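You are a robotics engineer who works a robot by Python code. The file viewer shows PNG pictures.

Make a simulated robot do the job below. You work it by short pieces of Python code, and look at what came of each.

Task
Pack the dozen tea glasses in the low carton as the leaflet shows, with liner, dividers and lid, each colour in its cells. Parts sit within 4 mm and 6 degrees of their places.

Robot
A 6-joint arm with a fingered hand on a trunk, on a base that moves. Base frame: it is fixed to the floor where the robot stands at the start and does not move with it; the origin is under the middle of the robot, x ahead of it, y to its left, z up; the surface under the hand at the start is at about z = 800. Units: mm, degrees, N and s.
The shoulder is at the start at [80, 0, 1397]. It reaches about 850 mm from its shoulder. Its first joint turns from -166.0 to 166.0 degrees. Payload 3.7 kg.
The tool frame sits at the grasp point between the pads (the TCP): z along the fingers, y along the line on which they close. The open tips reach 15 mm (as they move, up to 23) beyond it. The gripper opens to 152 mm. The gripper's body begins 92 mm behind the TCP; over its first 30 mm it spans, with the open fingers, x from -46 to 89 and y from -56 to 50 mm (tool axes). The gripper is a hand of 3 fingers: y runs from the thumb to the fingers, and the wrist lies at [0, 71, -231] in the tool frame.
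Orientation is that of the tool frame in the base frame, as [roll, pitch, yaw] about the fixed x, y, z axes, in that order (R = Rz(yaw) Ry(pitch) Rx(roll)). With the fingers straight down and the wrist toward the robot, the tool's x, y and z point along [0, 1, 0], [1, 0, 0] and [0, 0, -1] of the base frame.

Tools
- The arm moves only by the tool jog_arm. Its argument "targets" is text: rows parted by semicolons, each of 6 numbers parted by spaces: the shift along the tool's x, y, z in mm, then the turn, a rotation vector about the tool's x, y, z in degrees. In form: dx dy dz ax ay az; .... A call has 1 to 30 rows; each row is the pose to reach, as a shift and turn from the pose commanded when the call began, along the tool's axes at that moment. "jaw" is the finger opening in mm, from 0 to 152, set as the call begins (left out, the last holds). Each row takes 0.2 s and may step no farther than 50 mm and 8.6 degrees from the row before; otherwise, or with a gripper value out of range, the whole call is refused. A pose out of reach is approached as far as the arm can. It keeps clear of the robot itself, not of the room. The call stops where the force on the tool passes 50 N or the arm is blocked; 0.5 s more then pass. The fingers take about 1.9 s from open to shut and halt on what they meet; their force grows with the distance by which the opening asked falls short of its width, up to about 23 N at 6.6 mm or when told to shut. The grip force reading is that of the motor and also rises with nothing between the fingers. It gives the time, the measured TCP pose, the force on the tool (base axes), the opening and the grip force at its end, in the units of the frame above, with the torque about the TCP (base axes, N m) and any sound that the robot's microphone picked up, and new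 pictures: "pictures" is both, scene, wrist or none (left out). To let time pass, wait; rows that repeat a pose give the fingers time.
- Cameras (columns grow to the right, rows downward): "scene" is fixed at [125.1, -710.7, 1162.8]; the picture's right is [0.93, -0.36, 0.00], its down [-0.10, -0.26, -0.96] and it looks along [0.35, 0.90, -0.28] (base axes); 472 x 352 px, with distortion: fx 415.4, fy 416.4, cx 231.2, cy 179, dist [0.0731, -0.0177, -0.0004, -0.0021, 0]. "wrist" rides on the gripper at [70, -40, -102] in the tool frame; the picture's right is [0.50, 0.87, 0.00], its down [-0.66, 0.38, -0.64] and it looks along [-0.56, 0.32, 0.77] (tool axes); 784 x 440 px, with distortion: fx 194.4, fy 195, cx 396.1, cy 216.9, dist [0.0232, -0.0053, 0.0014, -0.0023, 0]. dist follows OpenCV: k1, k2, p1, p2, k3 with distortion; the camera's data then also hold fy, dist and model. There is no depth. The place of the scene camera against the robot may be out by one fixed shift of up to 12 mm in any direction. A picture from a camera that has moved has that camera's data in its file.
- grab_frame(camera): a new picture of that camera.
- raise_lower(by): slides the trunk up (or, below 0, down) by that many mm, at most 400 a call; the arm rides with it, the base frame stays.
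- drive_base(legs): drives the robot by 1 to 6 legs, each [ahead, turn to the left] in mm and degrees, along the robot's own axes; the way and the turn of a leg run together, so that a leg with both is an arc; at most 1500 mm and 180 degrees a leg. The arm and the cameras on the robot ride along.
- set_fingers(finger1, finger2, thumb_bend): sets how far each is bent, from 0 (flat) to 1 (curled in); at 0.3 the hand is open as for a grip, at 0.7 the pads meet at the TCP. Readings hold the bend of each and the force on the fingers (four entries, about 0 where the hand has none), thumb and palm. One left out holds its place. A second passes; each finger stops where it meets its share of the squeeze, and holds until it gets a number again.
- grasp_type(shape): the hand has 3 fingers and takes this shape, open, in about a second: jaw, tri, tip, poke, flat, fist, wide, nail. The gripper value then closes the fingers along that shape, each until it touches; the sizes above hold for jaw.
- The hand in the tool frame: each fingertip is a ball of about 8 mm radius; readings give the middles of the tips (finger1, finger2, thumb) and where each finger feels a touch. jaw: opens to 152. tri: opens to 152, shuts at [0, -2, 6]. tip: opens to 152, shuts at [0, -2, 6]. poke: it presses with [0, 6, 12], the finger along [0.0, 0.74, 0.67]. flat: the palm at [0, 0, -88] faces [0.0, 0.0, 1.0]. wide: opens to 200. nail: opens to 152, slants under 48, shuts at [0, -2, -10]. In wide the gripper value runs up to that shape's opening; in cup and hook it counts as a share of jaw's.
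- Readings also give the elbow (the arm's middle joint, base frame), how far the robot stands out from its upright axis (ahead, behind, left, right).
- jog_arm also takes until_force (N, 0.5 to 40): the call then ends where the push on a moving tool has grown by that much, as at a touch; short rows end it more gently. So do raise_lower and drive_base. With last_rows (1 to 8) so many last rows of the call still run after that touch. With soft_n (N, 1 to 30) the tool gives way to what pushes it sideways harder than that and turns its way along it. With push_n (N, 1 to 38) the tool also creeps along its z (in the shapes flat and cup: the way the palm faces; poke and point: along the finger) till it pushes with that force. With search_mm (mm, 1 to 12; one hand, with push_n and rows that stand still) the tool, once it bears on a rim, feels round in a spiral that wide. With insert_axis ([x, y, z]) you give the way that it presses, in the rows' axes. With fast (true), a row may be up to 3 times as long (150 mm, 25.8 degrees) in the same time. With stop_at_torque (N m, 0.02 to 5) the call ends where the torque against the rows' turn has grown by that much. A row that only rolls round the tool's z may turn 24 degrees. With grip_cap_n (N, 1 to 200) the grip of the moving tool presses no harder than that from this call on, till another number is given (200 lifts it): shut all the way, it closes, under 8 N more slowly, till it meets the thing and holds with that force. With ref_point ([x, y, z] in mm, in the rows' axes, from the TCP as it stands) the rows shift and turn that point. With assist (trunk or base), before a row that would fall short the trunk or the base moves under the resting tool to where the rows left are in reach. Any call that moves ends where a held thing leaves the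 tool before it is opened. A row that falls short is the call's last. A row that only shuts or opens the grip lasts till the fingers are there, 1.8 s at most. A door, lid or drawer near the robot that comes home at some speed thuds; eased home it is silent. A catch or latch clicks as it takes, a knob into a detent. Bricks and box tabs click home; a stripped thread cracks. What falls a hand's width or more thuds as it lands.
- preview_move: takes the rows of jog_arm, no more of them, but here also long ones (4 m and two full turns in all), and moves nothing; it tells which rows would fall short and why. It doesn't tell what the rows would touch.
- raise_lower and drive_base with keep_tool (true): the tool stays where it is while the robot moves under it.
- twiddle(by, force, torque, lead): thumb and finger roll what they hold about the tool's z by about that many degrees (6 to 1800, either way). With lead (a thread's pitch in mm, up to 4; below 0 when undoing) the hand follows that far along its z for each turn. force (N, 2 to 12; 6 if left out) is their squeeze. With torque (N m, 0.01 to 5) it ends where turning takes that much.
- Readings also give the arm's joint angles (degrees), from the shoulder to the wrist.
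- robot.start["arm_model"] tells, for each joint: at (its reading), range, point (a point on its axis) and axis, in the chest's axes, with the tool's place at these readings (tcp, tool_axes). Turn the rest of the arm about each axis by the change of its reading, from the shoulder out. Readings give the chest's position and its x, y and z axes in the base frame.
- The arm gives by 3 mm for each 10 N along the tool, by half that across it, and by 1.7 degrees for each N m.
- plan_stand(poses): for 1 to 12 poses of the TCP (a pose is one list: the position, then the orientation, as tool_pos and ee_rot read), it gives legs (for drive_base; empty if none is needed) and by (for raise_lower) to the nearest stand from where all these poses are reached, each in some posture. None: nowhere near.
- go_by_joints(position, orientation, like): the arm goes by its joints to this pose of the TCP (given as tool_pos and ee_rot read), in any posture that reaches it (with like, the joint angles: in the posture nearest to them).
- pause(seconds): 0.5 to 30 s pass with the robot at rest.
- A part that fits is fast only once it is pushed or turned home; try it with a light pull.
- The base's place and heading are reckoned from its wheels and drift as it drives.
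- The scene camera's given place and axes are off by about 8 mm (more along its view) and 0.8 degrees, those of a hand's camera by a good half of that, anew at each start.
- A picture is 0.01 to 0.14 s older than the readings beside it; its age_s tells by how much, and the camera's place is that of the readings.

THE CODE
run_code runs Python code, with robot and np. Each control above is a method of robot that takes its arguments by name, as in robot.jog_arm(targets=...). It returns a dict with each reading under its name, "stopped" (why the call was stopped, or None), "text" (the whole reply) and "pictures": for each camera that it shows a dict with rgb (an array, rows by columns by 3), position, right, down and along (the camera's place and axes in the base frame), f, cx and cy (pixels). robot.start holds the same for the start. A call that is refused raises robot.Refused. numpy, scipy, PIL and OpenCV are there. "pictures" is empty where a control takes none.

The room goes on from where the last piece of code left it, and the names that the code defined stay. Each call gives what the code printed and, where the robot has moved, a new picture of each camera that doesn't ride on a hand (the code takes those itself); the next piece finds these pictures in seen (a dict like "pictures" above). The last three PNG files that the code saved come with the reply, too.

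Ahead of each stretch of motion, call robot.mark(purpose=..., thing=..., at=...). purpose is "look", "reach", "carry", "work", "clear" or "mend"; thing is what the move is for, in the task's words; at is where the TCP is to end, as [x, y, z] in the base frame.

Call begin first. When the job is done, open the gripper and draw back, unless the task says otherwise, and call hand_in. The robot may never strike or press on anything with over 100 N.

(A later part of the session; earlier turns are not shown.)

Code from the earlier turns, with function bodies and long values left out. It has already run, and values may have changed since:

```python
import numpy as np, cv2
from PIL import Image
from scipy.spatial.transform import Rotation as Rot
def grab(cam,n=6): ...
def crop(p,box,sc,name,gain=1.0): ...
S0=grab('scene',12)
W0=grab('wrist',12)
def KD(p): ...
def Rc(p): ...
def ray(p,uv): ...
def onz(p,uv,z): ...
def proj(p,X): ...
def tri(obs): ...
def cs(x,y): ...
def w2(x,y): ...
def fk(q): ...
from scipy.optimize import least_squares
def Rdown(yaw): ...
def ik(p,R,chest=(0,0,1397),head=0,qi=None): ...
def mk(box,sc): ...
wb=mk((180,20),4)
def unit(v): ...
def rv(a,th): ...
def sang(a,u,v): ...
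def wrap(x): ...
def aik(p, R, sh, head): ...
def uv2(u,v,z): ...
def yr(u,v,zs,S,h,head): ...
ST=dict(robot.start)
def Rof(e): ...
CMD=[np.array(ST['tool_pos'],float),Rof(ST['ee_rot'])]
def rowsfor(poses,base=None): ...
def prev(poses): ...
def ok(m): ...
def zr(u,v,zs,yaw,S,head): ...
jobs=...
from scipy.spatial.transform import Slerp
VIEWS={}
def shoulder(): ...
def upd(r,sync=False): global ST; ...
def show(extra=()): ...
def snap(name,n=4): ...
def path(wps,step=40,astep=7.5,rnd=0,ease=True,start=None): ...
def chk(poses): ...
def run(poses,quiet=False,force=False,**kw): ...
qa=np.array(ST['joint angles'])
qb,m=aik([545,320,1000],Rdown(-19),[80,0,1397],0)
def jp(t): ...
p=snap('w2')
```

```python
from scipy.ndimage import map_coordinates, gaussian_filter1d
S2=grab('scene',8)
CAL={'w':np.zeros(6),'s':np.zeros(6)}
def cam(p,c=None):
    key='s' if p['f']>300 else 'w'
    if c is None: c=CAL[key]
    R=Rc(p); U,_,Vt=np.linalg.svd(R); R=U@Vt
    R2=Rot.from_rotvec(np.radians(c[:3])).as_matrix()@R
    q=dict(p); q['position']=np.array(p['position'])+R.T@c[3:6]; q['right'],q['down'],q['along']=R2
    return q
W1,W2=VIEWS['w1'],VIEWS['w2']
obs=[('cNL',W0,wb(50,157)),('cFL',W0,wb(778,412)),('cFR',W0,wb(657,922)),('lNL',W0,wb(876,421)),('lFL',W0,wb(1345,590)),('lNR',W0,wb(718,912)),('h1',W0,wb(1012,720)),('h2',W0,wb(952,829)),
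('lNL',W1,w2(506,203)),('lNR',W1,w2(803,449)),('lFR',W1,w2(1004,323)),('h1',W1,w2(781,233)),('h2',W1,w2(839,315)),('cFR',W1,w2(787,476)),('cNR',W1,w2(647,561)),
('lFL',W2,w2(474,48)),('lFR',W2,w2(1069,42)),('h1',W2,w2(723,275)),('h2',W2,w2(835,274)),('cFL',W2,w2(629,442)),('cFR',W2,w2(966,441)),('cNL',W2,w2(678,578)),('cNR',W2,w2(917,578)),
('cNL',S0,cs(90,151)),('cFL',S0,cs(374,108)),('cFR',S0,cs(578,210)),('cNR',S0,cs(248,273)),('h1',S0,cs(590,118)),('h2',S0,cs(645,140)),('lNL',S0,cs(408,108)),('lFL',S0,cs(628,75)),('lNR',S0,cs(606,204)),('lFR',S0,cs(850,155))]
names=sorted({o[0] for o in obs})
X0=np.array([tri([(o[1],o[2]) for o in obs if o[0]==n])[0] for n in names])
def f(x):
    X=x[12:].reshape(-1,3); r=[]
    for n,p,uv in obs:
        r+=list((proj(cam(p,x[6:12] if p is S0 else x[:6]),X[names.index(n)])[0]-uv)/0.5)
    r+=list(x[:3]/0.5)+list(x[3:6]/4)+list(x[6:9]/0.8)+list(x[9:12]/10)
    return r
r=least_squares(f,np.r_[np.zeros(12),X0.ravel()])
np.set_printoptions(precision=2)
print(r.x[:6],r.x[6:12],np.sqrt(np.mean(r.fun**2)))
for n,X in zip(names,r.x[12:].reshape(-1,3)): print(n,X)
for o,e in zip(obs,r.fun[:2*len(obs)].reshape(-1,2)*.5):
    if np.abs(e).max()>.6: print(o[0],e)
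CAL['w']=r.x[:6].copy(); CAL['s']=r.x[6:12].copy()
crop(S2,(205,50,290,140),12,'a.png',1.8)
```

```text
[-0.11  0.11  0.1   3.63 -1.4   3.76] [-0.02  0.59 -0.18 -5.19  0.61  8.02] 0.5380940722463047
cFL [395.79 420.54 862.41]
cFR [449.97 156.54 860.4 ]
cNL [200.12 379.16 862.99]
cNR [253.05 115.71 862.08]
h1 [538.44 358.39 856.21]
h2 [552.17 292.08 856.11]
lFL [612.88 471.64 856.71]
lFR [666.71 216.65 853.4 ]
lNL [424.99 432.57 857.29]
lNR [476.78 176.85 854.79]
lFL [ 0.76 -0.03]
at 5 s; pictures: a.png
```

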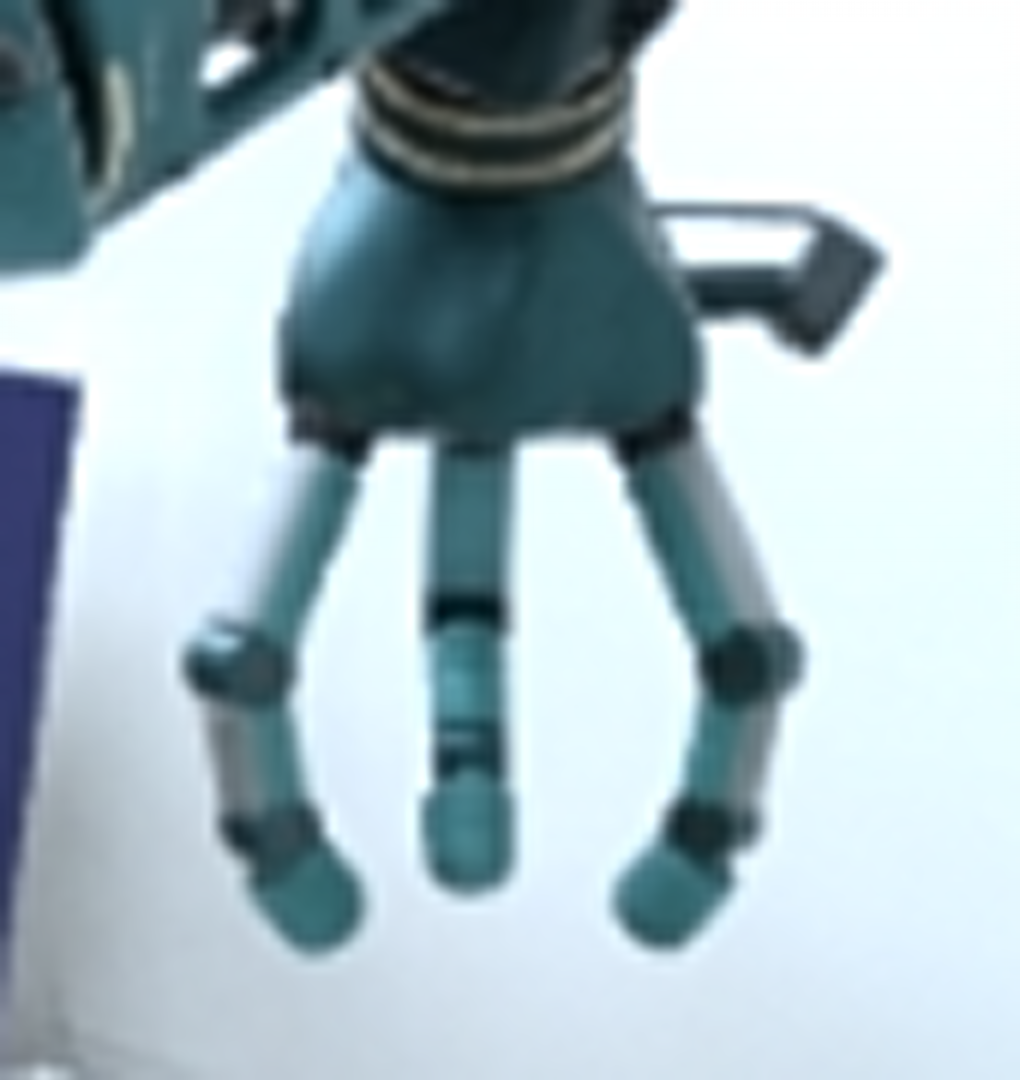

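```python
robot.mark(purpose='reach',thing='liner',at=[545,320,1000])
r=robot.drive_base(legs=[[52,25]],keep_tool=True); upd(r,sync=True); show()
print(ST['robot x, y, heading'],ST['joint angles'],shoulder())
W3=snap('w3',8); S3=grab('scene',8)
print(S3['position'],S3['along'])
def draw(p,segs,box,sc,name,gain=1.2,pts=None,raw=False):
    q=p if raw else cam(p)
    x0,y0,x1,y1=box
    c=np.clip(p['img'][y0:y1,x0:x1]*gain,0,255).astype(np.float32)
    c=np.ascontiguousarray(np.clip(cv2.resize(c,None,fx=sc,fy=sc,interpolation=cv2.INTER_CUBIC),0,255).astype(np.uint8))
    for s in segs:
        uv=proj(q,s); uv=(uv-[x0,y0]+.5)*sc-.5
        for a in uv:
            if abs(a).max()<5000: cv2.circle(c,(int(round(a[0]*16)),int(round(a[1]*16))),16,(255,0,0),-1,cv2.LINE_AA,4)
    if pts is not None:
        for a in (np.array(pts).reshape(-1,2)-[x0,y0]+.5)*sc-.5: cv2.circle(c,(int(round(a[0]*16)),int(round(a[1]*16))),16,(0,255,0),-1,cv2.LINE_AA,4)
    Image.fromarray(c).save(name)
def ball(p,c,r,n=40):
    o=cam(p)['position']; d=c-o; D=np.linalg.norm(d); d/=D; a=unit(np.cross(d,[0.1,0.2,1])); b=np.cross(d,a); t=np.linspace(0,2*np.pi,n,endpoint=False)[:,None]
    return c-d*r*r/D+r*np.sqrt(1-r*r/D/D)*(np.cos(t)*a+np.sin(t)*b)
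tw=[W3['tp']+W3['tR']@t for t in W3['tips']]
draw(W3,[ball(W3,t,8) for t in tw],(270,110,520,300),6,'a.png',1.6)
draw(S3,[ball(S3,t,8,16) for t in tw],(205,50,290,140),12,'b.png',1.6)
```

```text
t 9.3 pos [544.9, 324.3, 999.1] rot [-179.8, 0.3, -18.4] F [-0.6, -0.1, -0.1] T [0.0, 0.01, 0.02] w 64.7 gf 0.1 stop None
   bend [0.53, 0.53, 0.53] ff [0.0, 0.1, 0.0, 0.0, 0.0, 0.1] tips [[35.4, 20.2, 5.9], [-35.3, 20.2, 6.4], [0.8, -41.8, 6.5]] chest [52.7, 11.6, 1396.9]
[47.7, 7.0, 25.4] [-2.4, 31.6, 0.0, 89.6, 26.6, -89.8, 144.0] (array([ 124.94,   45.97, 1396.89]), np.float64(25.44265266207002))
[ 125.1 -710.7 1162.8] [ 0.35  0.9  -0.28]
at 9 s; pictures: scene, a.png, b.png
```

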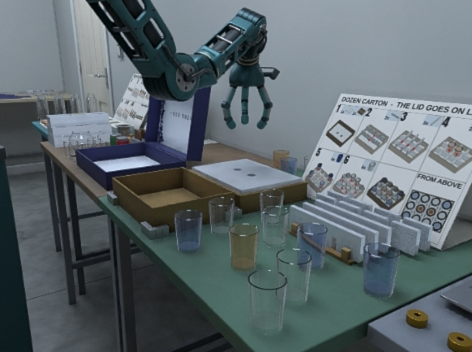

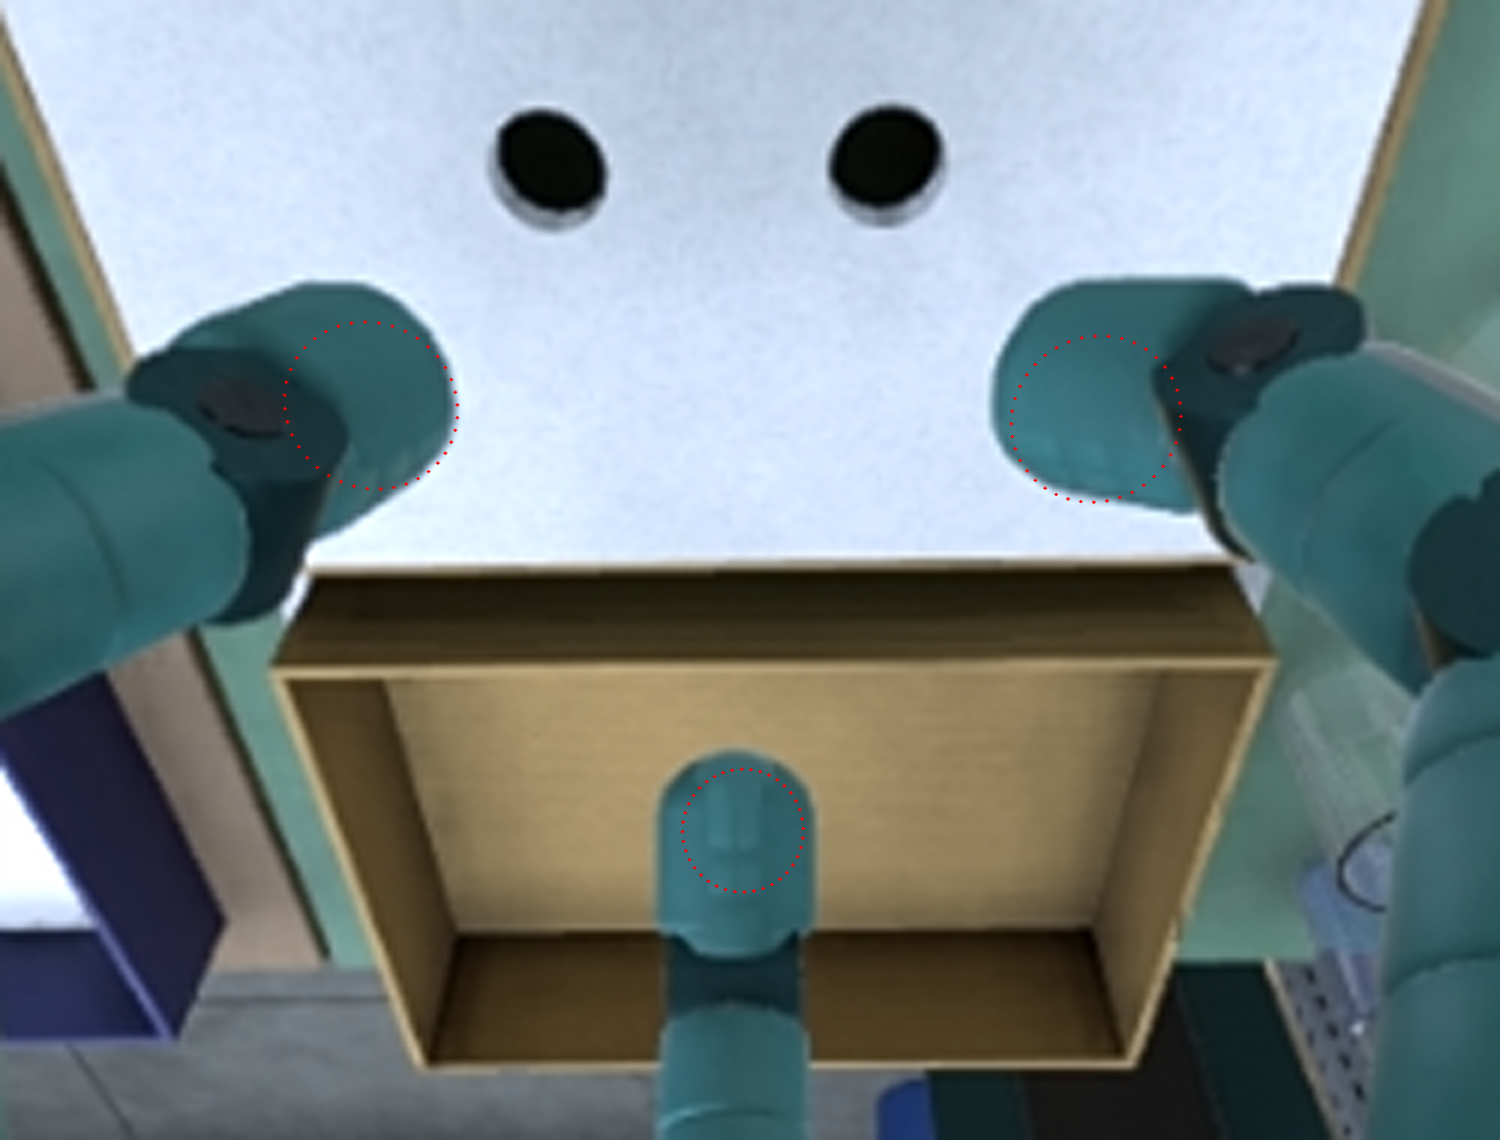

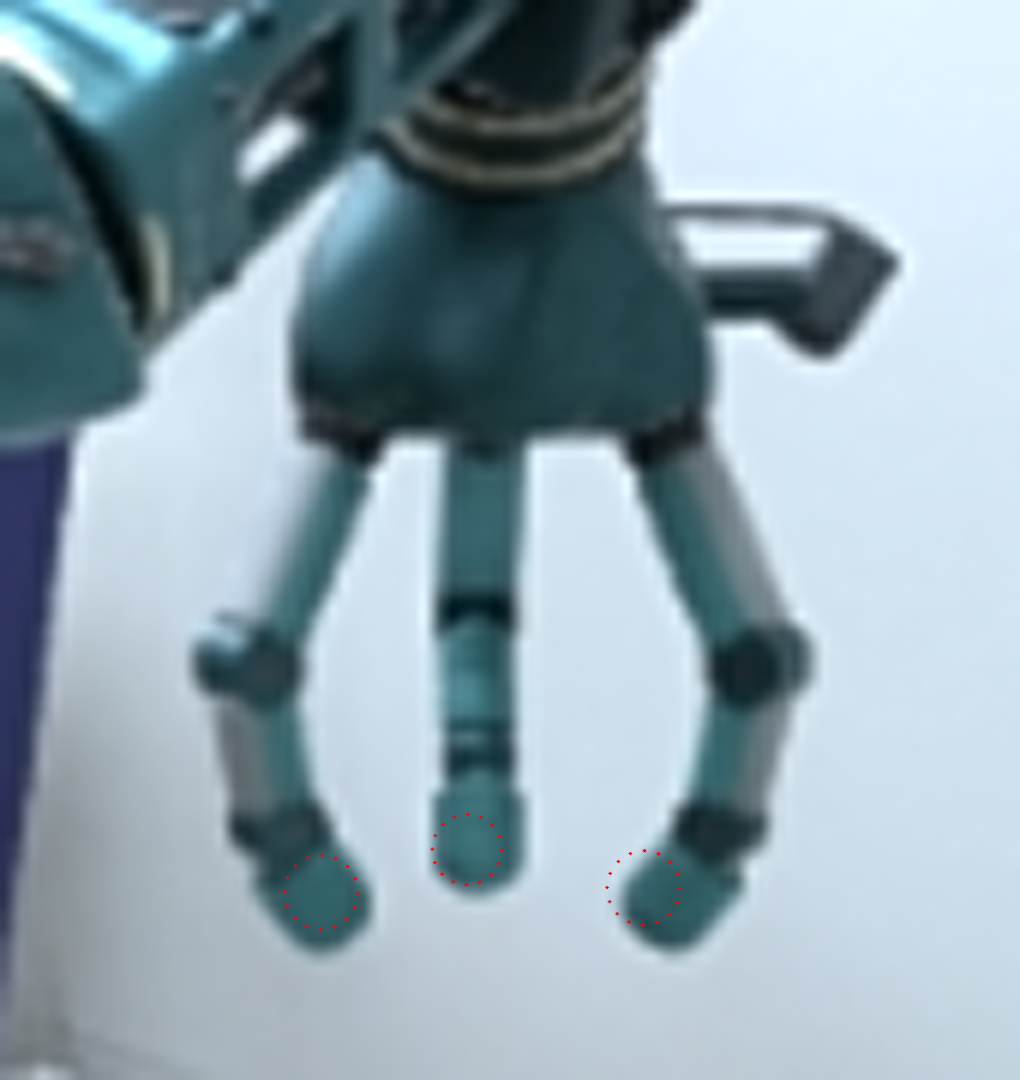

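```python
def rot2(a): c,s=np.cos(np.radians(a)),np.sin(np.radians(a)); return np.array([[c,-s,0],[s,c,0],[0,0,1.]])
def edge_find(p,uv,nrm,rng=2.5,mode='edge',chan=None,pol=0):
    """search along image normals; returns offsets and strengths"""
    im=p['img']; t=np.arange(-rng-1.5,rng+1.51,0.1)
    tg=np.c_[-nrm[:,1],nrm[:,0]]; prof=0
    for k in (-1,0,1):
        xy=uv[:,None,:]+t[None,:,None]*nrm[:,None,:]+k*0.8*tg[:,None,:]
        prof=prof+np.stack([map_coordinates(im[...,c],[xy[...,1],xy[...,0]],order=1,mode='nearest') for c in range(3)],-1)/3
    if chan is not None: prof=(prof@np.array(chan,float))[...,None]
    if mode=='edge':
        g=gaussian_filter1d(prof,5,axis=1,order=1)*10
        s=np.linalg.norm(g,axis=2) if pol==0 else pol*g.sum(2)
    else:
        s=-pol*gaussian_filter1d(prof,7,axis=1,order=2).sum(2)*100
    m=np.abs(t)<=rng; s2=s[:,m]; i=s2.argmax(1); st=s2[np.arange(len(i)),i]
    st[(i==0)|(i==m.sum()-1)]=0
    return t[m][i],st
def curve_obs(q,X,T,rng,mask=None,thr=4,**kw):
    """X points, T tangents. normal = tangent turned by -90 in the image. returns idx, measured uv, normals"""
    uv=proj(q,X); u2=proj(q,X+0.2*T); tg=u2-uv; tg/=np.linalg.norm(tg,axis=1)[:,None]+1e-9
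    n=np.c_[-tg[:,1],tg[:,0]]; H,W=q['img'].shape[:2]
    good=(uv[:,0]>4)&(uv[:,0]<W-5)&(uv[:,1]>4)&(uv[:,1]<H-5)
    if mask is not None:
        ii=np.clip(np.round(uv).astype(int),0,[W-1,H-1]); good&=~mask[ii[:,1],ii[:,0]]
    o,s=edge_find(q,np.where(good[:,None],uv,10),n,rng,**kw); good&=s>thr
    return np.where(good)[0],(uv+o[:,None]*n)[good],n[good]
# finger model (r,z) of base, knuckle 1, knuckle 2, tip centre as function of the read tip radius
FAZ=np.radians([30,150,270])
def fplane(p,i,uv):
    q=cam(p); d=W3['tR'].T@ray(q,uv)[0]; o=W3['tR'].T@(q['position']-W3['tp']); n=np.array([-np.sin(FAZ[i]),np.cos(FAZ[i]),0]); X=o-d*(n@o)/(n@d)
    return np.array([np.hypot(X[0],X[1]),X[2]])
sb=mk((205,50),12)
for nm,a,b in [('base',(345,425),(665,425)),('k1',(250,665),(757,662)),('k2',(283,832),(722,828)),('tip',(322,902),(672,900))]:
    print(nm,(fplane(S3,1,sb(*a))+fplane(S3,0,sb(*b)))/2)
def fmask(p,grow=3):
    im=cv2.GaussianBlur(p['img'],(0,0),1.0); m=np.zeros(im.shape[:2],np.uint8); q=cam(p)
    tips=p.get('tips',np.array(robot.start['fingertips']))
    for i in range(3):
        r=np.hypot(*tips[i][:2]); f=(r-41)/43
        k=[(41.3,-99,13),(65.5+f*7,-46-f*4,13),(56.7+f*26,-9-f*4,12),(r+3,tips[i][2]+1,11)]
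        for a,b in zip(k[:-1],k[1:]):
            for t in np.linspace(0,1,12):
                rr,z,R=np.array(a)*(1-t)+np.array(b)*t
                if z<-84: continue
                c=p['tp']+p['tR']@np.array([rr*np.cos(FAZ[i]),rr*np.sin(FAZ[i]),z])
                uv=proj(q,ball(p,c,R,16)); uv=uv[uv[:,0]>-5000]
                if len(uv)>3: cv2.fillConvexPoly(m,cv2.convexHull(np.clip(uv,-2000,3000).astype(np.int32)),1)
    m[362:,130:660]=1
    return cv2.dilate(m,np.ones((2*grow+1,2*grow+1),np.uint8))>0
def rect_pts(c,ang,hu,hv,z,n=24,inset=6):
    R=rot2(ang); X=[];T=[];side=[]
    cs_=[(-hu,-hv),(hu,-hv),(hu,hv),(-hu,hv)]   # sides: 0 right(v-),1 far,2 left,3 near; anticlockwise
    for i in range(4):
        a=np.array(cs_[i]+(0,),float); b=np.array(cs_[(i+1)%4]+(0,),float); L=np.linalg.norm(b-a); t=np.linspace(inset/L,1-inset/L,n)[:,None]
        X.append((a+(b-a)*t)@R.T+[c[0],c[1],z]); T.append(np.tile(R@(b-a)/L,(n,1))); side+=[i]*n
    return np.vstack(X),np.vstack(T),np.array(side)
def circ_pts(c,r,n=24):
    t=np.linspace(0,2*np.pi,n,endpoint=False); return np.array(c)+r*np.c_[np.cos(t),np.sin(t),0*t],np.c_[-np.sin(t),np.cos(t),0*t]
m=fmask(W3); Image.fromarray(np.clip(W3['img']*(1+m[...,None]*np.array([1.5,0,0])),0,255).astype(np.uint8)).save('a.png')
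m=fmask(W0); Image.fromarray(np.clip(W0['img']*(1+m[...,None]*np.array([1.5,0,0])),0,255).astype(np.uint8)).save('b.png')
crop(W3,(330,110,450,160),12,'c.png',1.3)
```

```text
base [ 39.2  -92.34]
k1 [ 62.48 -43.74]
k2 [54.81 -7.84]
tip [44.1   8.36]
at 9 s; pictures: a.png, b.png, c.png
```

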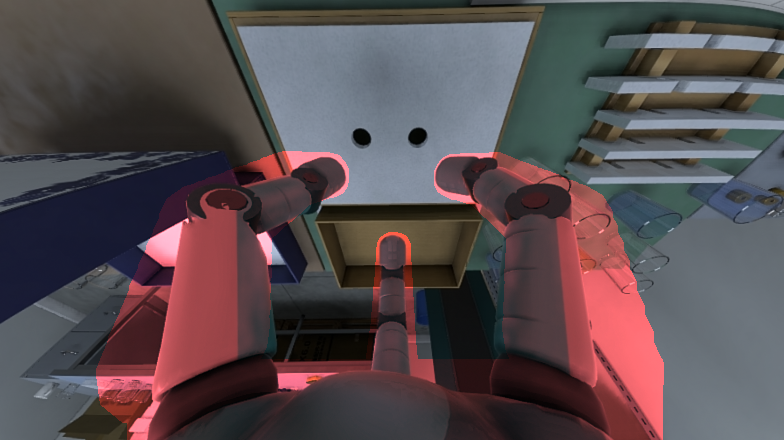

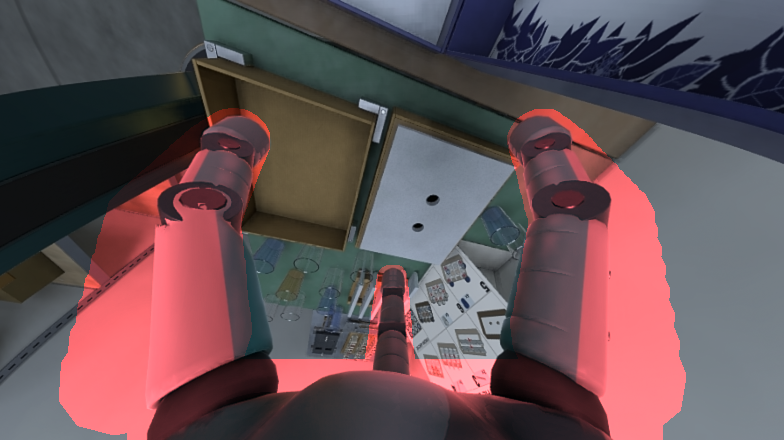

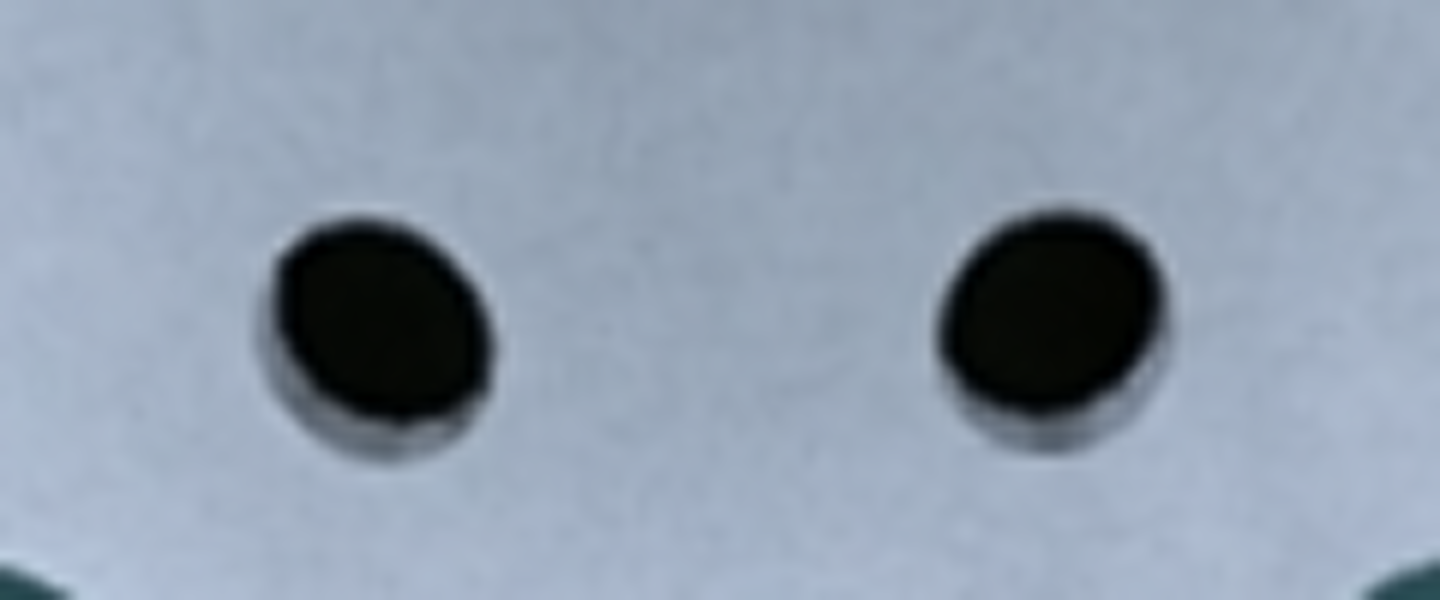

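```python
def camv(p,c,e=None,shift=None):
    q=cam(p,c)
    if e is not None:   # small error of the tool pose, about the TCP (base axes)
        R=Rot.from_rotvec(np.radians(e[:3])).as_matrix(); q['position']=p['tp']+R@(q['position']-p['tp'])+e[3:6]
        q['right'],q['down'],q['along']=Rc(q)@R.T
    if shift is not None:
        R=rot2(shift[2]); c0=np.array([450,270,0.]); q['position']=c0+R@(q['position']-c0)+[shift[0],shift[1],0]
        q['right'],q['down'],q['along']=Rc(q)@R.T
    return q
def outward(T): return np.c_[T[:,1],-T[:,0],0*T[:,0]]
LUM=[.33,.34,.33]
def models(o):
    li,ld,ca_=o['liner'],o['lid'],o['carton']; M={}
    M['liner']=rect_pts(li[:2],li[2],li[3],li[4],li[5])[:2]
    M['linerB']=rect_pts(li[:2],li[2],li[3],li[4],ld[5])[:2]
    a=[circ_pts(np.r_[li[:2],li[5]]+rot2(li[2])@[0,s*li[6],0],li[7],16) for s in (1,-1)]
    M['holes']=(np.vstack([x[0] for x in a]),np.vstack([x[1] for x in a]))
    a=[circ_pts(np.r_[li[:2],ld[5]]+rot2(li[2])@[0,s*li[6],0],li[7],16) for s in (1,-1)]
    M['holesB']=(np.vstack([x[0] for x in a]),np.vstack([x[1] for x in a]))
    M['lid']=rect_pts(ld[:2],ld[2],ld[3],ld[4],ld[5])[:2]
    M['carton']=rect_pts(ca_[:2],ca_[2],ca_[3],ca_[4],ca_[5])[:2]
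    return M
def collect(q,o,mask,rng,use):
    out=[]; M=models(o)
    for k in use:
        X,T=M[k]; d=q['position']-X; d/=np.linalg.norm(d,axis=1)[:,None]; facing=(outward(T)*d).sum(1)
        if k=='liner': sel=facing<-0.02; kw=dict(chan=[0,0,1],thr=8)
        elif k=='linerB': sel=facing>0.25; kw=dict(chan=[-1,0,1],thr=4)
        elif k=='holes': sel=facing>0.12; kw=dict(chan=LUM,thr=15)
        elif k=='holesB': sel=facing<-0.15; kw=dict(chan=LUM,thr=15)
        elif k=='lid': sel=facing<-0.02; kw=dict(chan=[1,-1,0],thr=3)
        elif k=='carton': sel=np.ones(len(X),bool); kw=dict(mode='ridge',chan=[1,0,0],pol=1,thr=4)
        idx=np.where(sel)[0]
        if len(idx)==0: continue
        i,uv,n=curve_obs(q,X[idx],T[idx],rng,mask,**kw)
        if len(i): out.append((k,idx[i],uv,n))
    return out
OB={'liner':np.array([545.3,324.7,11.7,96,130.3,856,33.9,11.6]),'lid':np.array([547,324.5,11.7,107,141,850]),'carton':np.array([324.7,268,11.7,99,133.3,862])}
VW=[W0,W1,W2,W3]; MS=[fmask(p,1) for p in VW]
def unpack(x):
    o={'liner':x[9:17],'lid':x[17:23],'carton':x[23:29]}; return x[:6],x[6:9],o,x[29:].reshape(-1,6)
x=np.r_[CAL['w'],[-2,4,0.],OB['liner'],OB['lid'],OB['carton'],np.zeros(6*len(VW))]
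USE=['liner','linerB','holes','holesB','lid','carton']
def cams(x):
    c,sh,o,E=unpack(x); return [camv(p,c,E[i],sh if i<3 else None) for i,p in enumerate(VW)]
x[6:9]=0
# first guess of the frame shift from the holes
h3=onz(cam(W3),[mk((330,110),12)(375,340),mk((330,110),12)(1054,330)],856); print(h3)
d=h3.mean(0)[:2]-OB['liner'][:2]; x[6:8]=d; x[9:11]+=d; x[17:19]+=d; x[23:25]+=d
for it,rng in enumerate((3,2.5,1.5,1.2)):
    c,sh,o,E=unpack(x); D=[collect(q,o,MS[i],rng,USE) for i,q in enumerate(cams(x))]
    def f(x):
        c,sh,o,E=unpack(x); M=models(o); r=[]
        for q,ob in zip(cams(x),D):
            for k,i,uv,n in ob: 
                e=((proj(q,M[k][0][i])-uv)*n).sum(1)/0.3; r.append(e/np.sqrt(np.sqrt(1+e*e/2)))
        r+=[c[:3]/.5,c[3:]/4,(E[:,:3]/0.06).ravel(),(E[:,3:]/0.2).ravel(),[(o['lid'][3]-107)/5,(o['lid'][4]-141)/5]]
        return np.concatenate(r)
    R_=least_squares(f,x); x=R_.x
    c,sh,o,E=unpack(x); print(it,len(R_.fun),np.sqrt(np.mean(R_.fun**2)),c,sh,o)
print(E)
M=models(o)
for j,nm in ((0,'a.png'),(1,'b.png'),(3,'c.png')):
    draw(cams(x)[j],[M[k][0][i] for k,i,_,_ in D[j]],(180,0,560,300),4,nm,pts=np.vstack([uv for _,_,uv,_ in D[j]]),raw=True)
```

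```text
[[536.11 364.92 856.  ]
 [550.9  298.81 856.  ]]
0 852 0.7824894553187569 [-0.27 -0.21 -0.3   2.28 -1.26  5.07] [-2.58  5.58  0.51] {'liner': array([542.62, 330.9 ,  12.2 ,  95.88, 129.58, 856.1 ,  33.9 ,  11.58]), 'lid': array([545.33, 330.83,  12.19, 105.33, 140.73, 845.45]), 'carton': array([323.33, 273.63,  12.21,  98.71, 132.61, 860.18])}
1 934 0.7544744521565744 [-0.35 -0.22 -0.31  2.29 -2.42  5.18] [-2.67  5.54  0.51] {'liner': array([543.15, 330.9 ,  12.23,  96.7 , 130.64, 853.11,  34.08,  11.5 ]), 'lid': array([545.51, 331.46,  12.07, 104.63, 140.87, 843.35]), 'carton': array([322.46, 273.26,  12.2 ,  99.25, 133.44, 857.34])}
2 974 0.715129670469784 [-0.35 -0.18 -0.31  2.53 -2.05  4.68] [-2.67  5.52  0.52] {'liner': array([543.16, 330.89,  12.21,  96.75, 130.71, 853.6 ,  34.09,  11.54]), 'lid': array([545.54, 331.41,  12.18, 104.79, 141.11, 843.63]), 'carton': array([322.4 , 273.32,  12.2 ,  99.29, 133.47, 857.9 ])}
3 971 0.6935267911056774 [-0.35 -0.18 -0.29  2.55 -2.07  4.67] [-2.69  5.52  0.51] {'liner': array([543.16, 330.89,  12.23,  96.76, 130.73, 853.54,  34.11,  11.53]), 'lid': array([545.54, 331.41,  12.19, 104.8 , 141.11, 843.62]), 'carton': array([322.32, 273.25,  12.21,  99.33, 133.52, 857.83])}
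[[-0.05 -0.04  0.01  0.01  0.09 -0.13]
 [ 0.02 -0.03  0.03 -0.11 -0.13  0.13]
 [ 0.05 -0.07 -0.03  0.1   0.04 -0.97]
 [-0.02  0.04 -0.    0.    0.    0.97]]
at 9 s; pictures: a.png, b.png, c.png
```

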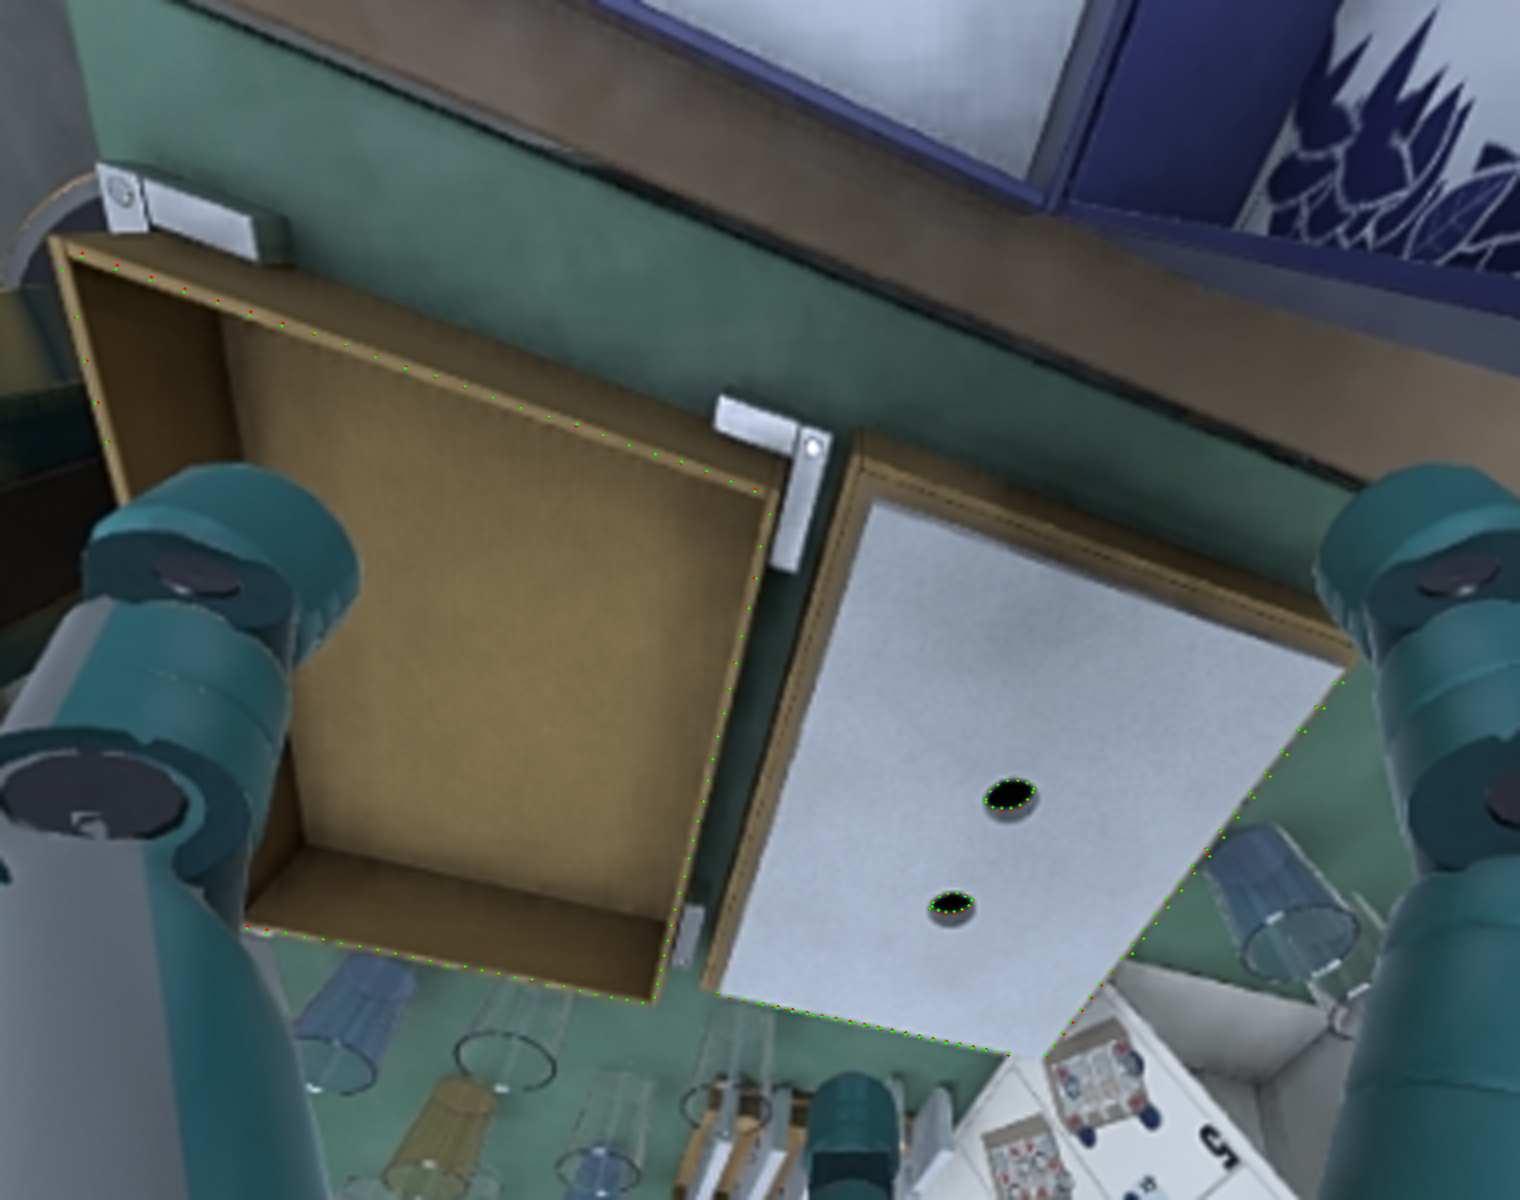

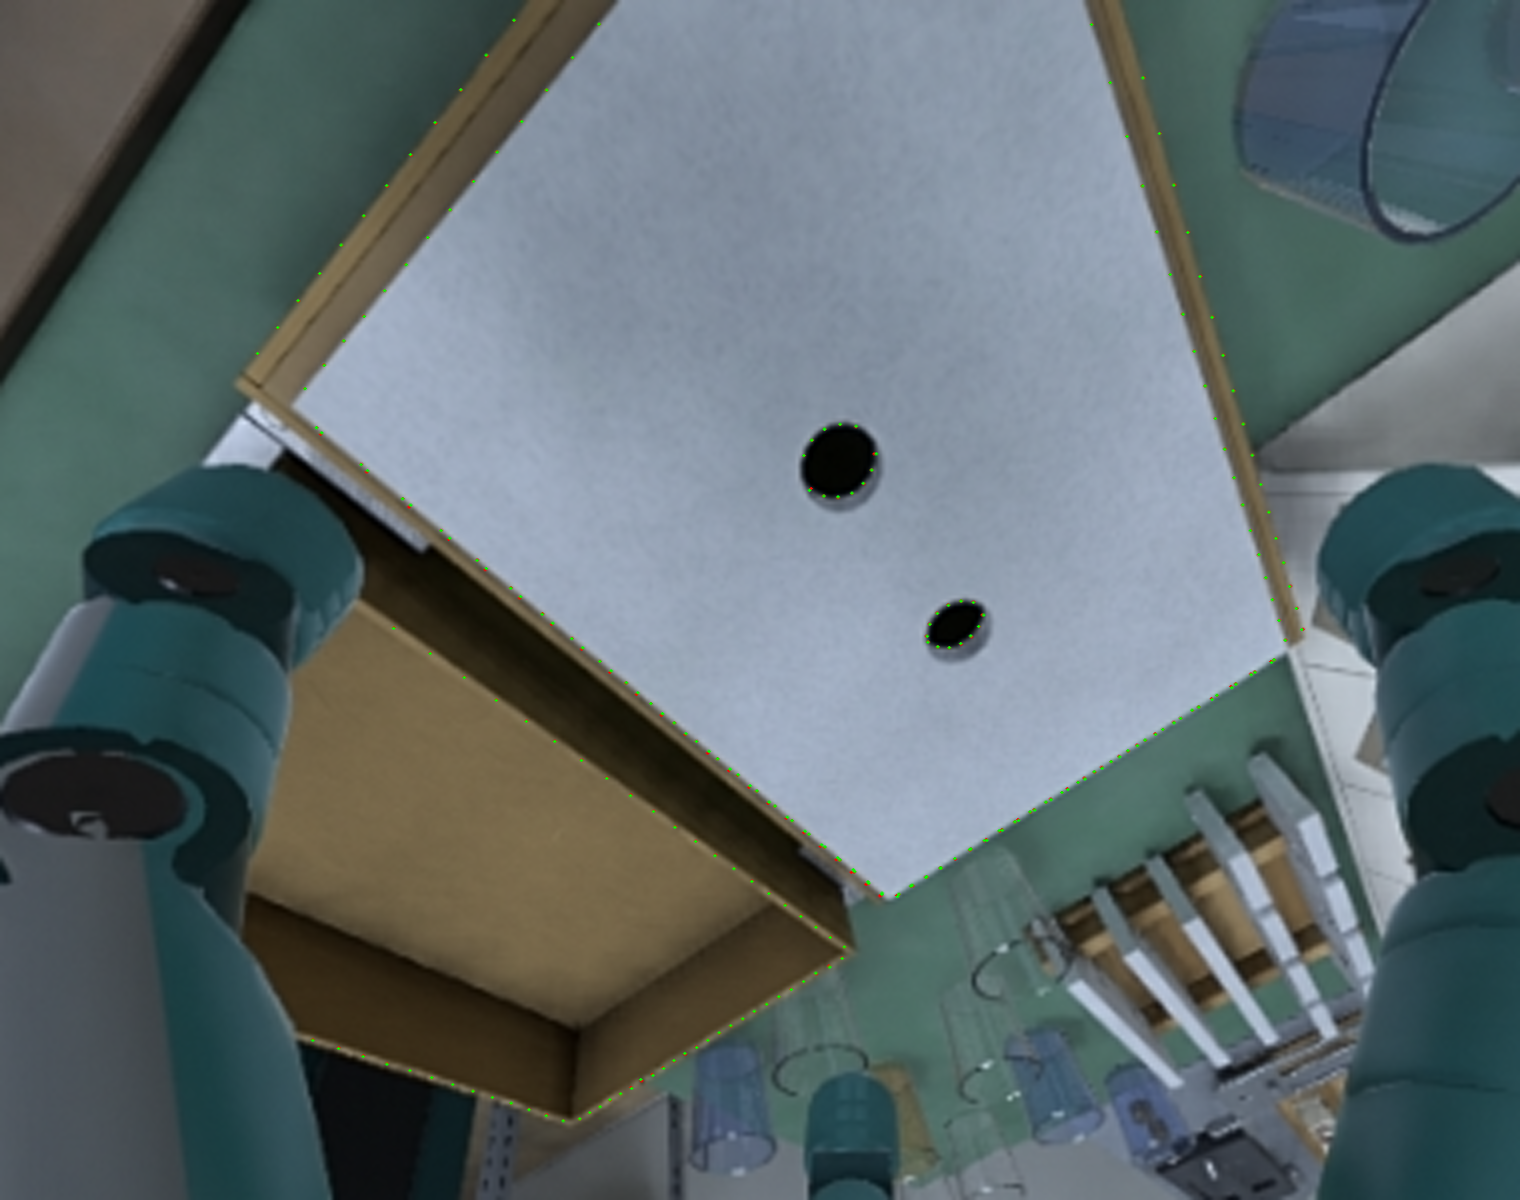

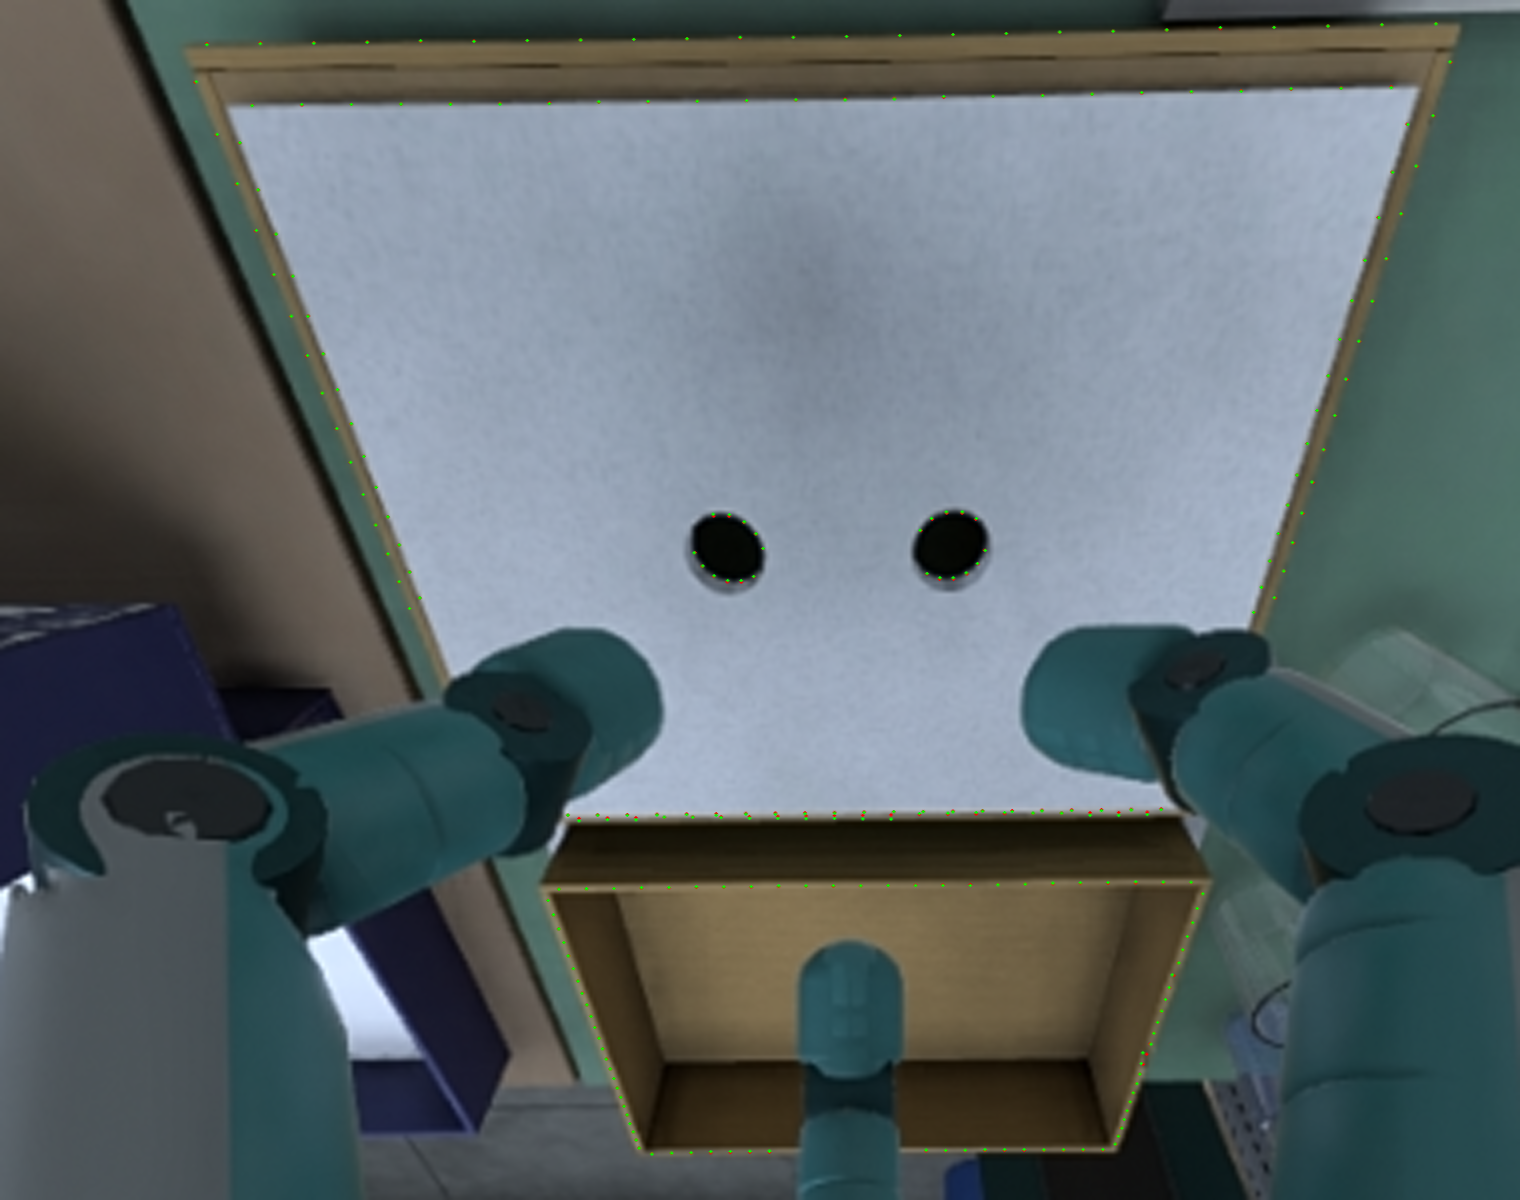

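```python
for p in VW:
    print(p['tp'],p['tR'].T@(p['position']-p['tp']),Rot.from_matrix(Rc(p)@p['tR']).as_euler('xyz',degrees=True))
xs=x.copy()
for sr,st in ((0.2,0.5),(0.3,1.5)):
  x=xs.copy()
  for it,rng in enumerate((2.5,1.5,1.2)):
    c,sh,o,E=unpack(x); D=[collect(q,o,MS[i],rng,USE) for i,q in enumerate(cams(x))]
    def f(x):
        c,sh,o,E=unpack(x); M=models(o); r=[]
        for q,ob in zip(cams(x),D):
            for k,i,uv,n in ob: 
                e=((proj(q,M[k][0][i])-uv)*n).sum(1)/0.3; r.append(e/np.sqrt(np.sqrt(1+e*e/2)))
        r+=[c[:3]/.5,c[3:]/4,(E[:,:3]/sr).ravel(),(E[:,3:]/st).ravel(),[(o['lid'][3]-107)/5,(o['lid'][4]-141)/5]]
        return np.concatenate(r)
    R_=least_squares(f,x); x=R_.x
  c,sh,o,E=unpack(x); print(len(R_.fun),np.sqrt(np.mean(R_.fun**2)),c,sh,o); print(E)
M=models(o)
for q,ob in zip(cams(x),D):
    print([(k,len(i),round(float(np.median(((proj(q,M[k][0][i])-uv)*n).sum(1))),2),round(float(np.std(((proj(q,M[k][0][i])-uv)*n).sum(1))),2)) for k,i,uv,n in ob])
```

```text
[ 421.2  426.9 1038.8] [  67.72  -39.   -100.92] [ 22.83  33.78 -53.  ]
[ 515.   362.  1003.6] [  68.77  -40.   -101.76] [ 22.69  33.98 -52.94]
[545.  319.9 999.1] [  69.64  -39.23 -102.37] [ 22.78  34.08 -52.79]
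[544.9 324.3 999.1] [  67.9   -40.19 -100.42] [ 22.61  33.95 -53.11]
971 0.655745269072383 [-0.36 -0.26 -0.24  2.59 -2.47  2.97] [-2.68  5.13  0.53] {'liner': array([544.19, 330.82,  12.32,  97.47, 131.7 , 852.87,  34.35,  11.61]), 'lid': array([546.63, 331.36,  12.29, 105.54, 142.14, 842.9 ]), 'carton': array([322.14, 272.5 ,  12.3 ,  99.79, 134.41, 857.13])}
[[-0.15 -0.14  0.02 -0.06  0.24 -0.41]
 [ 0.06 -0.1   0.04 -0.14 -0.41  0.32]
 [ 0.12 -0.1  -0.04  0.2   0.16 -1.02]
 [-0.02 -0.02 -0.    0.    0.    1.11]]
972 0.6457960930236991 [-0.34 -0.26 -0.22  2.45 -0.55  1.01] [-2.51  5.01  0.54] {'liner': array([544.13, 330.93,  12.34,  97.31, 131.48, 856.09,  34.3 ,  11.59]), 'lid': array([546.57, 331.48,  12.3 , 105.36, 141.91, 846.14]), 'carton': array([322.51, 272.7 ,  12.32,  99.55, 134.17, 860.28])}
[[-0.17 -0.19  0.03 -0.2   0.53 -0.64]
 [ 0.1  -0.15  0.05  0.11 -0.8   0.48]
 [ 0.13 -0.12 -0.06  0.08  0.27 -1.  ]
 [-0.01 -0.06 -0.    0.    0.    1.17]]
[('liner', 46, 0.13, 0.15), ('holes', 14, 0.01, 0.1), ('holesB', 14, 0.35, 0.2), ('lid', 33, -0.38, 0.19), ('carton', 77, -0.0, 0.36)]
[('liner', 81, 0.01, 0.11), ('holes', 11, 0.0, 0.1), ('holesB', 14, -0.0, 0.27), ('lid', 73, 0.08, 0.3), ('carton', 58, 0.1, 0.15)]
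[('liner', 73, -0.01, 0.29), ('holes', 10, -0.25, 0.11), ('holesB', 12, 0.2, 0.17), ('lid', 75, 0.01, 0.16), ('carton', 89, -0.01, 0.12)]
[('liner', 74, -0.01, 0.27), ('holes', 10, -0.3, 0.14), ('holesB', 12, 0.21, 0.21), ('lid', 75, -0.0, 0.15), ('carton', 89, -0.0, 0.16)]
at 9 s; pictures: none, as the robot has not moved
```

```python
CT=np.mean([p['tR'].T@(p['position']-p['tp']) for p in VW],0)
CR=Rot.from_matrix([Rc(p)@p['tR'] for p in VW]).mean().as_matrix()
print(CT,CR)
def retool(p):
    if 'pos_raw' not in p: p['pos_raw']=np.array(p['position']); p['R_raw']=Rc(p)
    p['position']=p['tp']+p['tR']@CT; p['right'],p['down'],p['along']=CR@p['tR'].T
for p in VW: retool(p)
for sr,st in ((0.15,0.4),):
  x=xs.copy(); x[29:]=0
  for it,rng in enumerate((2.5,1.5,1.2,1.2)):
    c,sh,o,E=unpack(x); D=[collect(q,o,MS[i],rng,USE) for i,q in enumerate(cams(x))]
    def f(x):
        c,sh,o,E=unpack(x); M=models(o); r=[]
        for q,ob in zip(cams(x),D):
            for k,i,uv,n in ob: 
                e=((proj(q,M[k][0][i])-uv)*n).sum(1)/0.3; r.append(e/np.sqrt(np.sqrt(1+e*e/2)))
        r+=[c[:3]/.5,c[3:]/4,(E[:,:3]/sr).ravel(),(E[:,3:]/st).ravel(),[(o['lid'][3]-107)/5,(o['lid'][4]-141)/5]]
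        return np.concatenate(r)
    R_=least_squares(f,x); x=R_.x
  c,sh,o,E=unpack(x); print(len(R_.fun),np.sqrt(np.mean(R_.fun**2)),c,sh,o); print(E)
  print('sd',np.sqrt(np.diag(np.linalg.inv(R_.jac.T@R_.jac)))[:29])
for p in VW: print(Rot.from_matrix(p['R_raw'].T@Rc(p)).as_rotvec(degrees=True), p['pos_raw']-p['position'])
```

```text
[  68.51  -39.6  -101.37] [[ 0.5   0.87  0.  ]
 [-0.66  0.38 -0.64]
 [-0.56  0.32  0.77]]
971 0.6554622050685655 [-0.36 -0.35 -0.13  2.55 -1.36 -0.84] [-1.72  3.59  0.67] {'liner': array([545.28, 329.94,  12.57,  98.41, 132.97, 853.98,  34.68,  11.73]), 'lid': array([547.72, 330.49,  12.54, 106.57, 143.52, 843.88]), 'carton': array([321.22, 270.06,  12.55, 100.86, 135.74, 858.31])}
[[ 0.03 -0.22  0.01  0.09  0.2  -0.51]
 [ 0.09 -0.03  0.01 -0.43 -0.24  0.59]
 [ 0.17  0.07  0.    0.34  0.04 -0.01]
 [-0.01 -0.05  0.    0.    0.   -0.06]]
sd [0.08 0.24 0.27 1.12 2.33 1.92 0.59 0.69 0.17 1.16 0.82 0.39 1.03 1.41 3.9  0.37 0.13 1.18 0.83 0.39 1.12 1.51 3.99 1.4  1.4  0.39 1.01 1.38 3.87]
[ 0.17 -0.13  0.03] [ 0.6  -0.78 -0.45]
[ 0.02  0.06 -0.01] [-0.06  0.54  0.3 ]
[0.1  0.15 0.08] [ 0.95 -0.72  1.01]
[ 0.02 -0.05 -0.11] [-0.4   0.75 -0.94]
at 9 s; pictures: none, as the robot has not moved
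```

```python
CAL['w']=x[:6].copy(); OB={k:v.copy() for k,v in o.items()}; XB=x.copy()
_snap=snap
def snap(name,n=4):
    p=_snap(name,n); retool(p); return p
robot.mark(purpose='reach',thing='liner',at=[526,326,866])
r=robot.set_fingers(finger1=0,finger2=0.85,thumb_bend=0); upd(r); show()
W4=snap('w4',6); S4=grab('scene',6)
tw=[W4['tp']+W4['tR']@t for t in W4['tips']]
draw(W4,[ball(W4,t,8) for t in tw],(270,100,520,300),6,'a.png',1.6)
draw(S4,[ball(S4,t,8,16) for t in tw],(205,50,290,140),12,'b.png',1.6)
```

```text
t 10.6 pos [545.0, 324.2, 999.2] rot [-179.8, 0.2, -18.4] F [0.3, -0.2, 0.1] T [0.03, 0.03, 0.0] w 153.2 gf 0.0 stop None
   bend [0.21, 0.79, 0.35] ff [0.0, 0.0, 0.1, 0.0, 0.1, 0.0] tips [[83.0, 47.4, -3.0], [3.0, -1.1, -10.5], [-0.1, -98.6, -3.4]] chest [52.7, 11.5, 1396.9]
   > mean force: [-0.1, 0.14, 0.1]
at 11 s; pictures: scene, a.png, b.png
```

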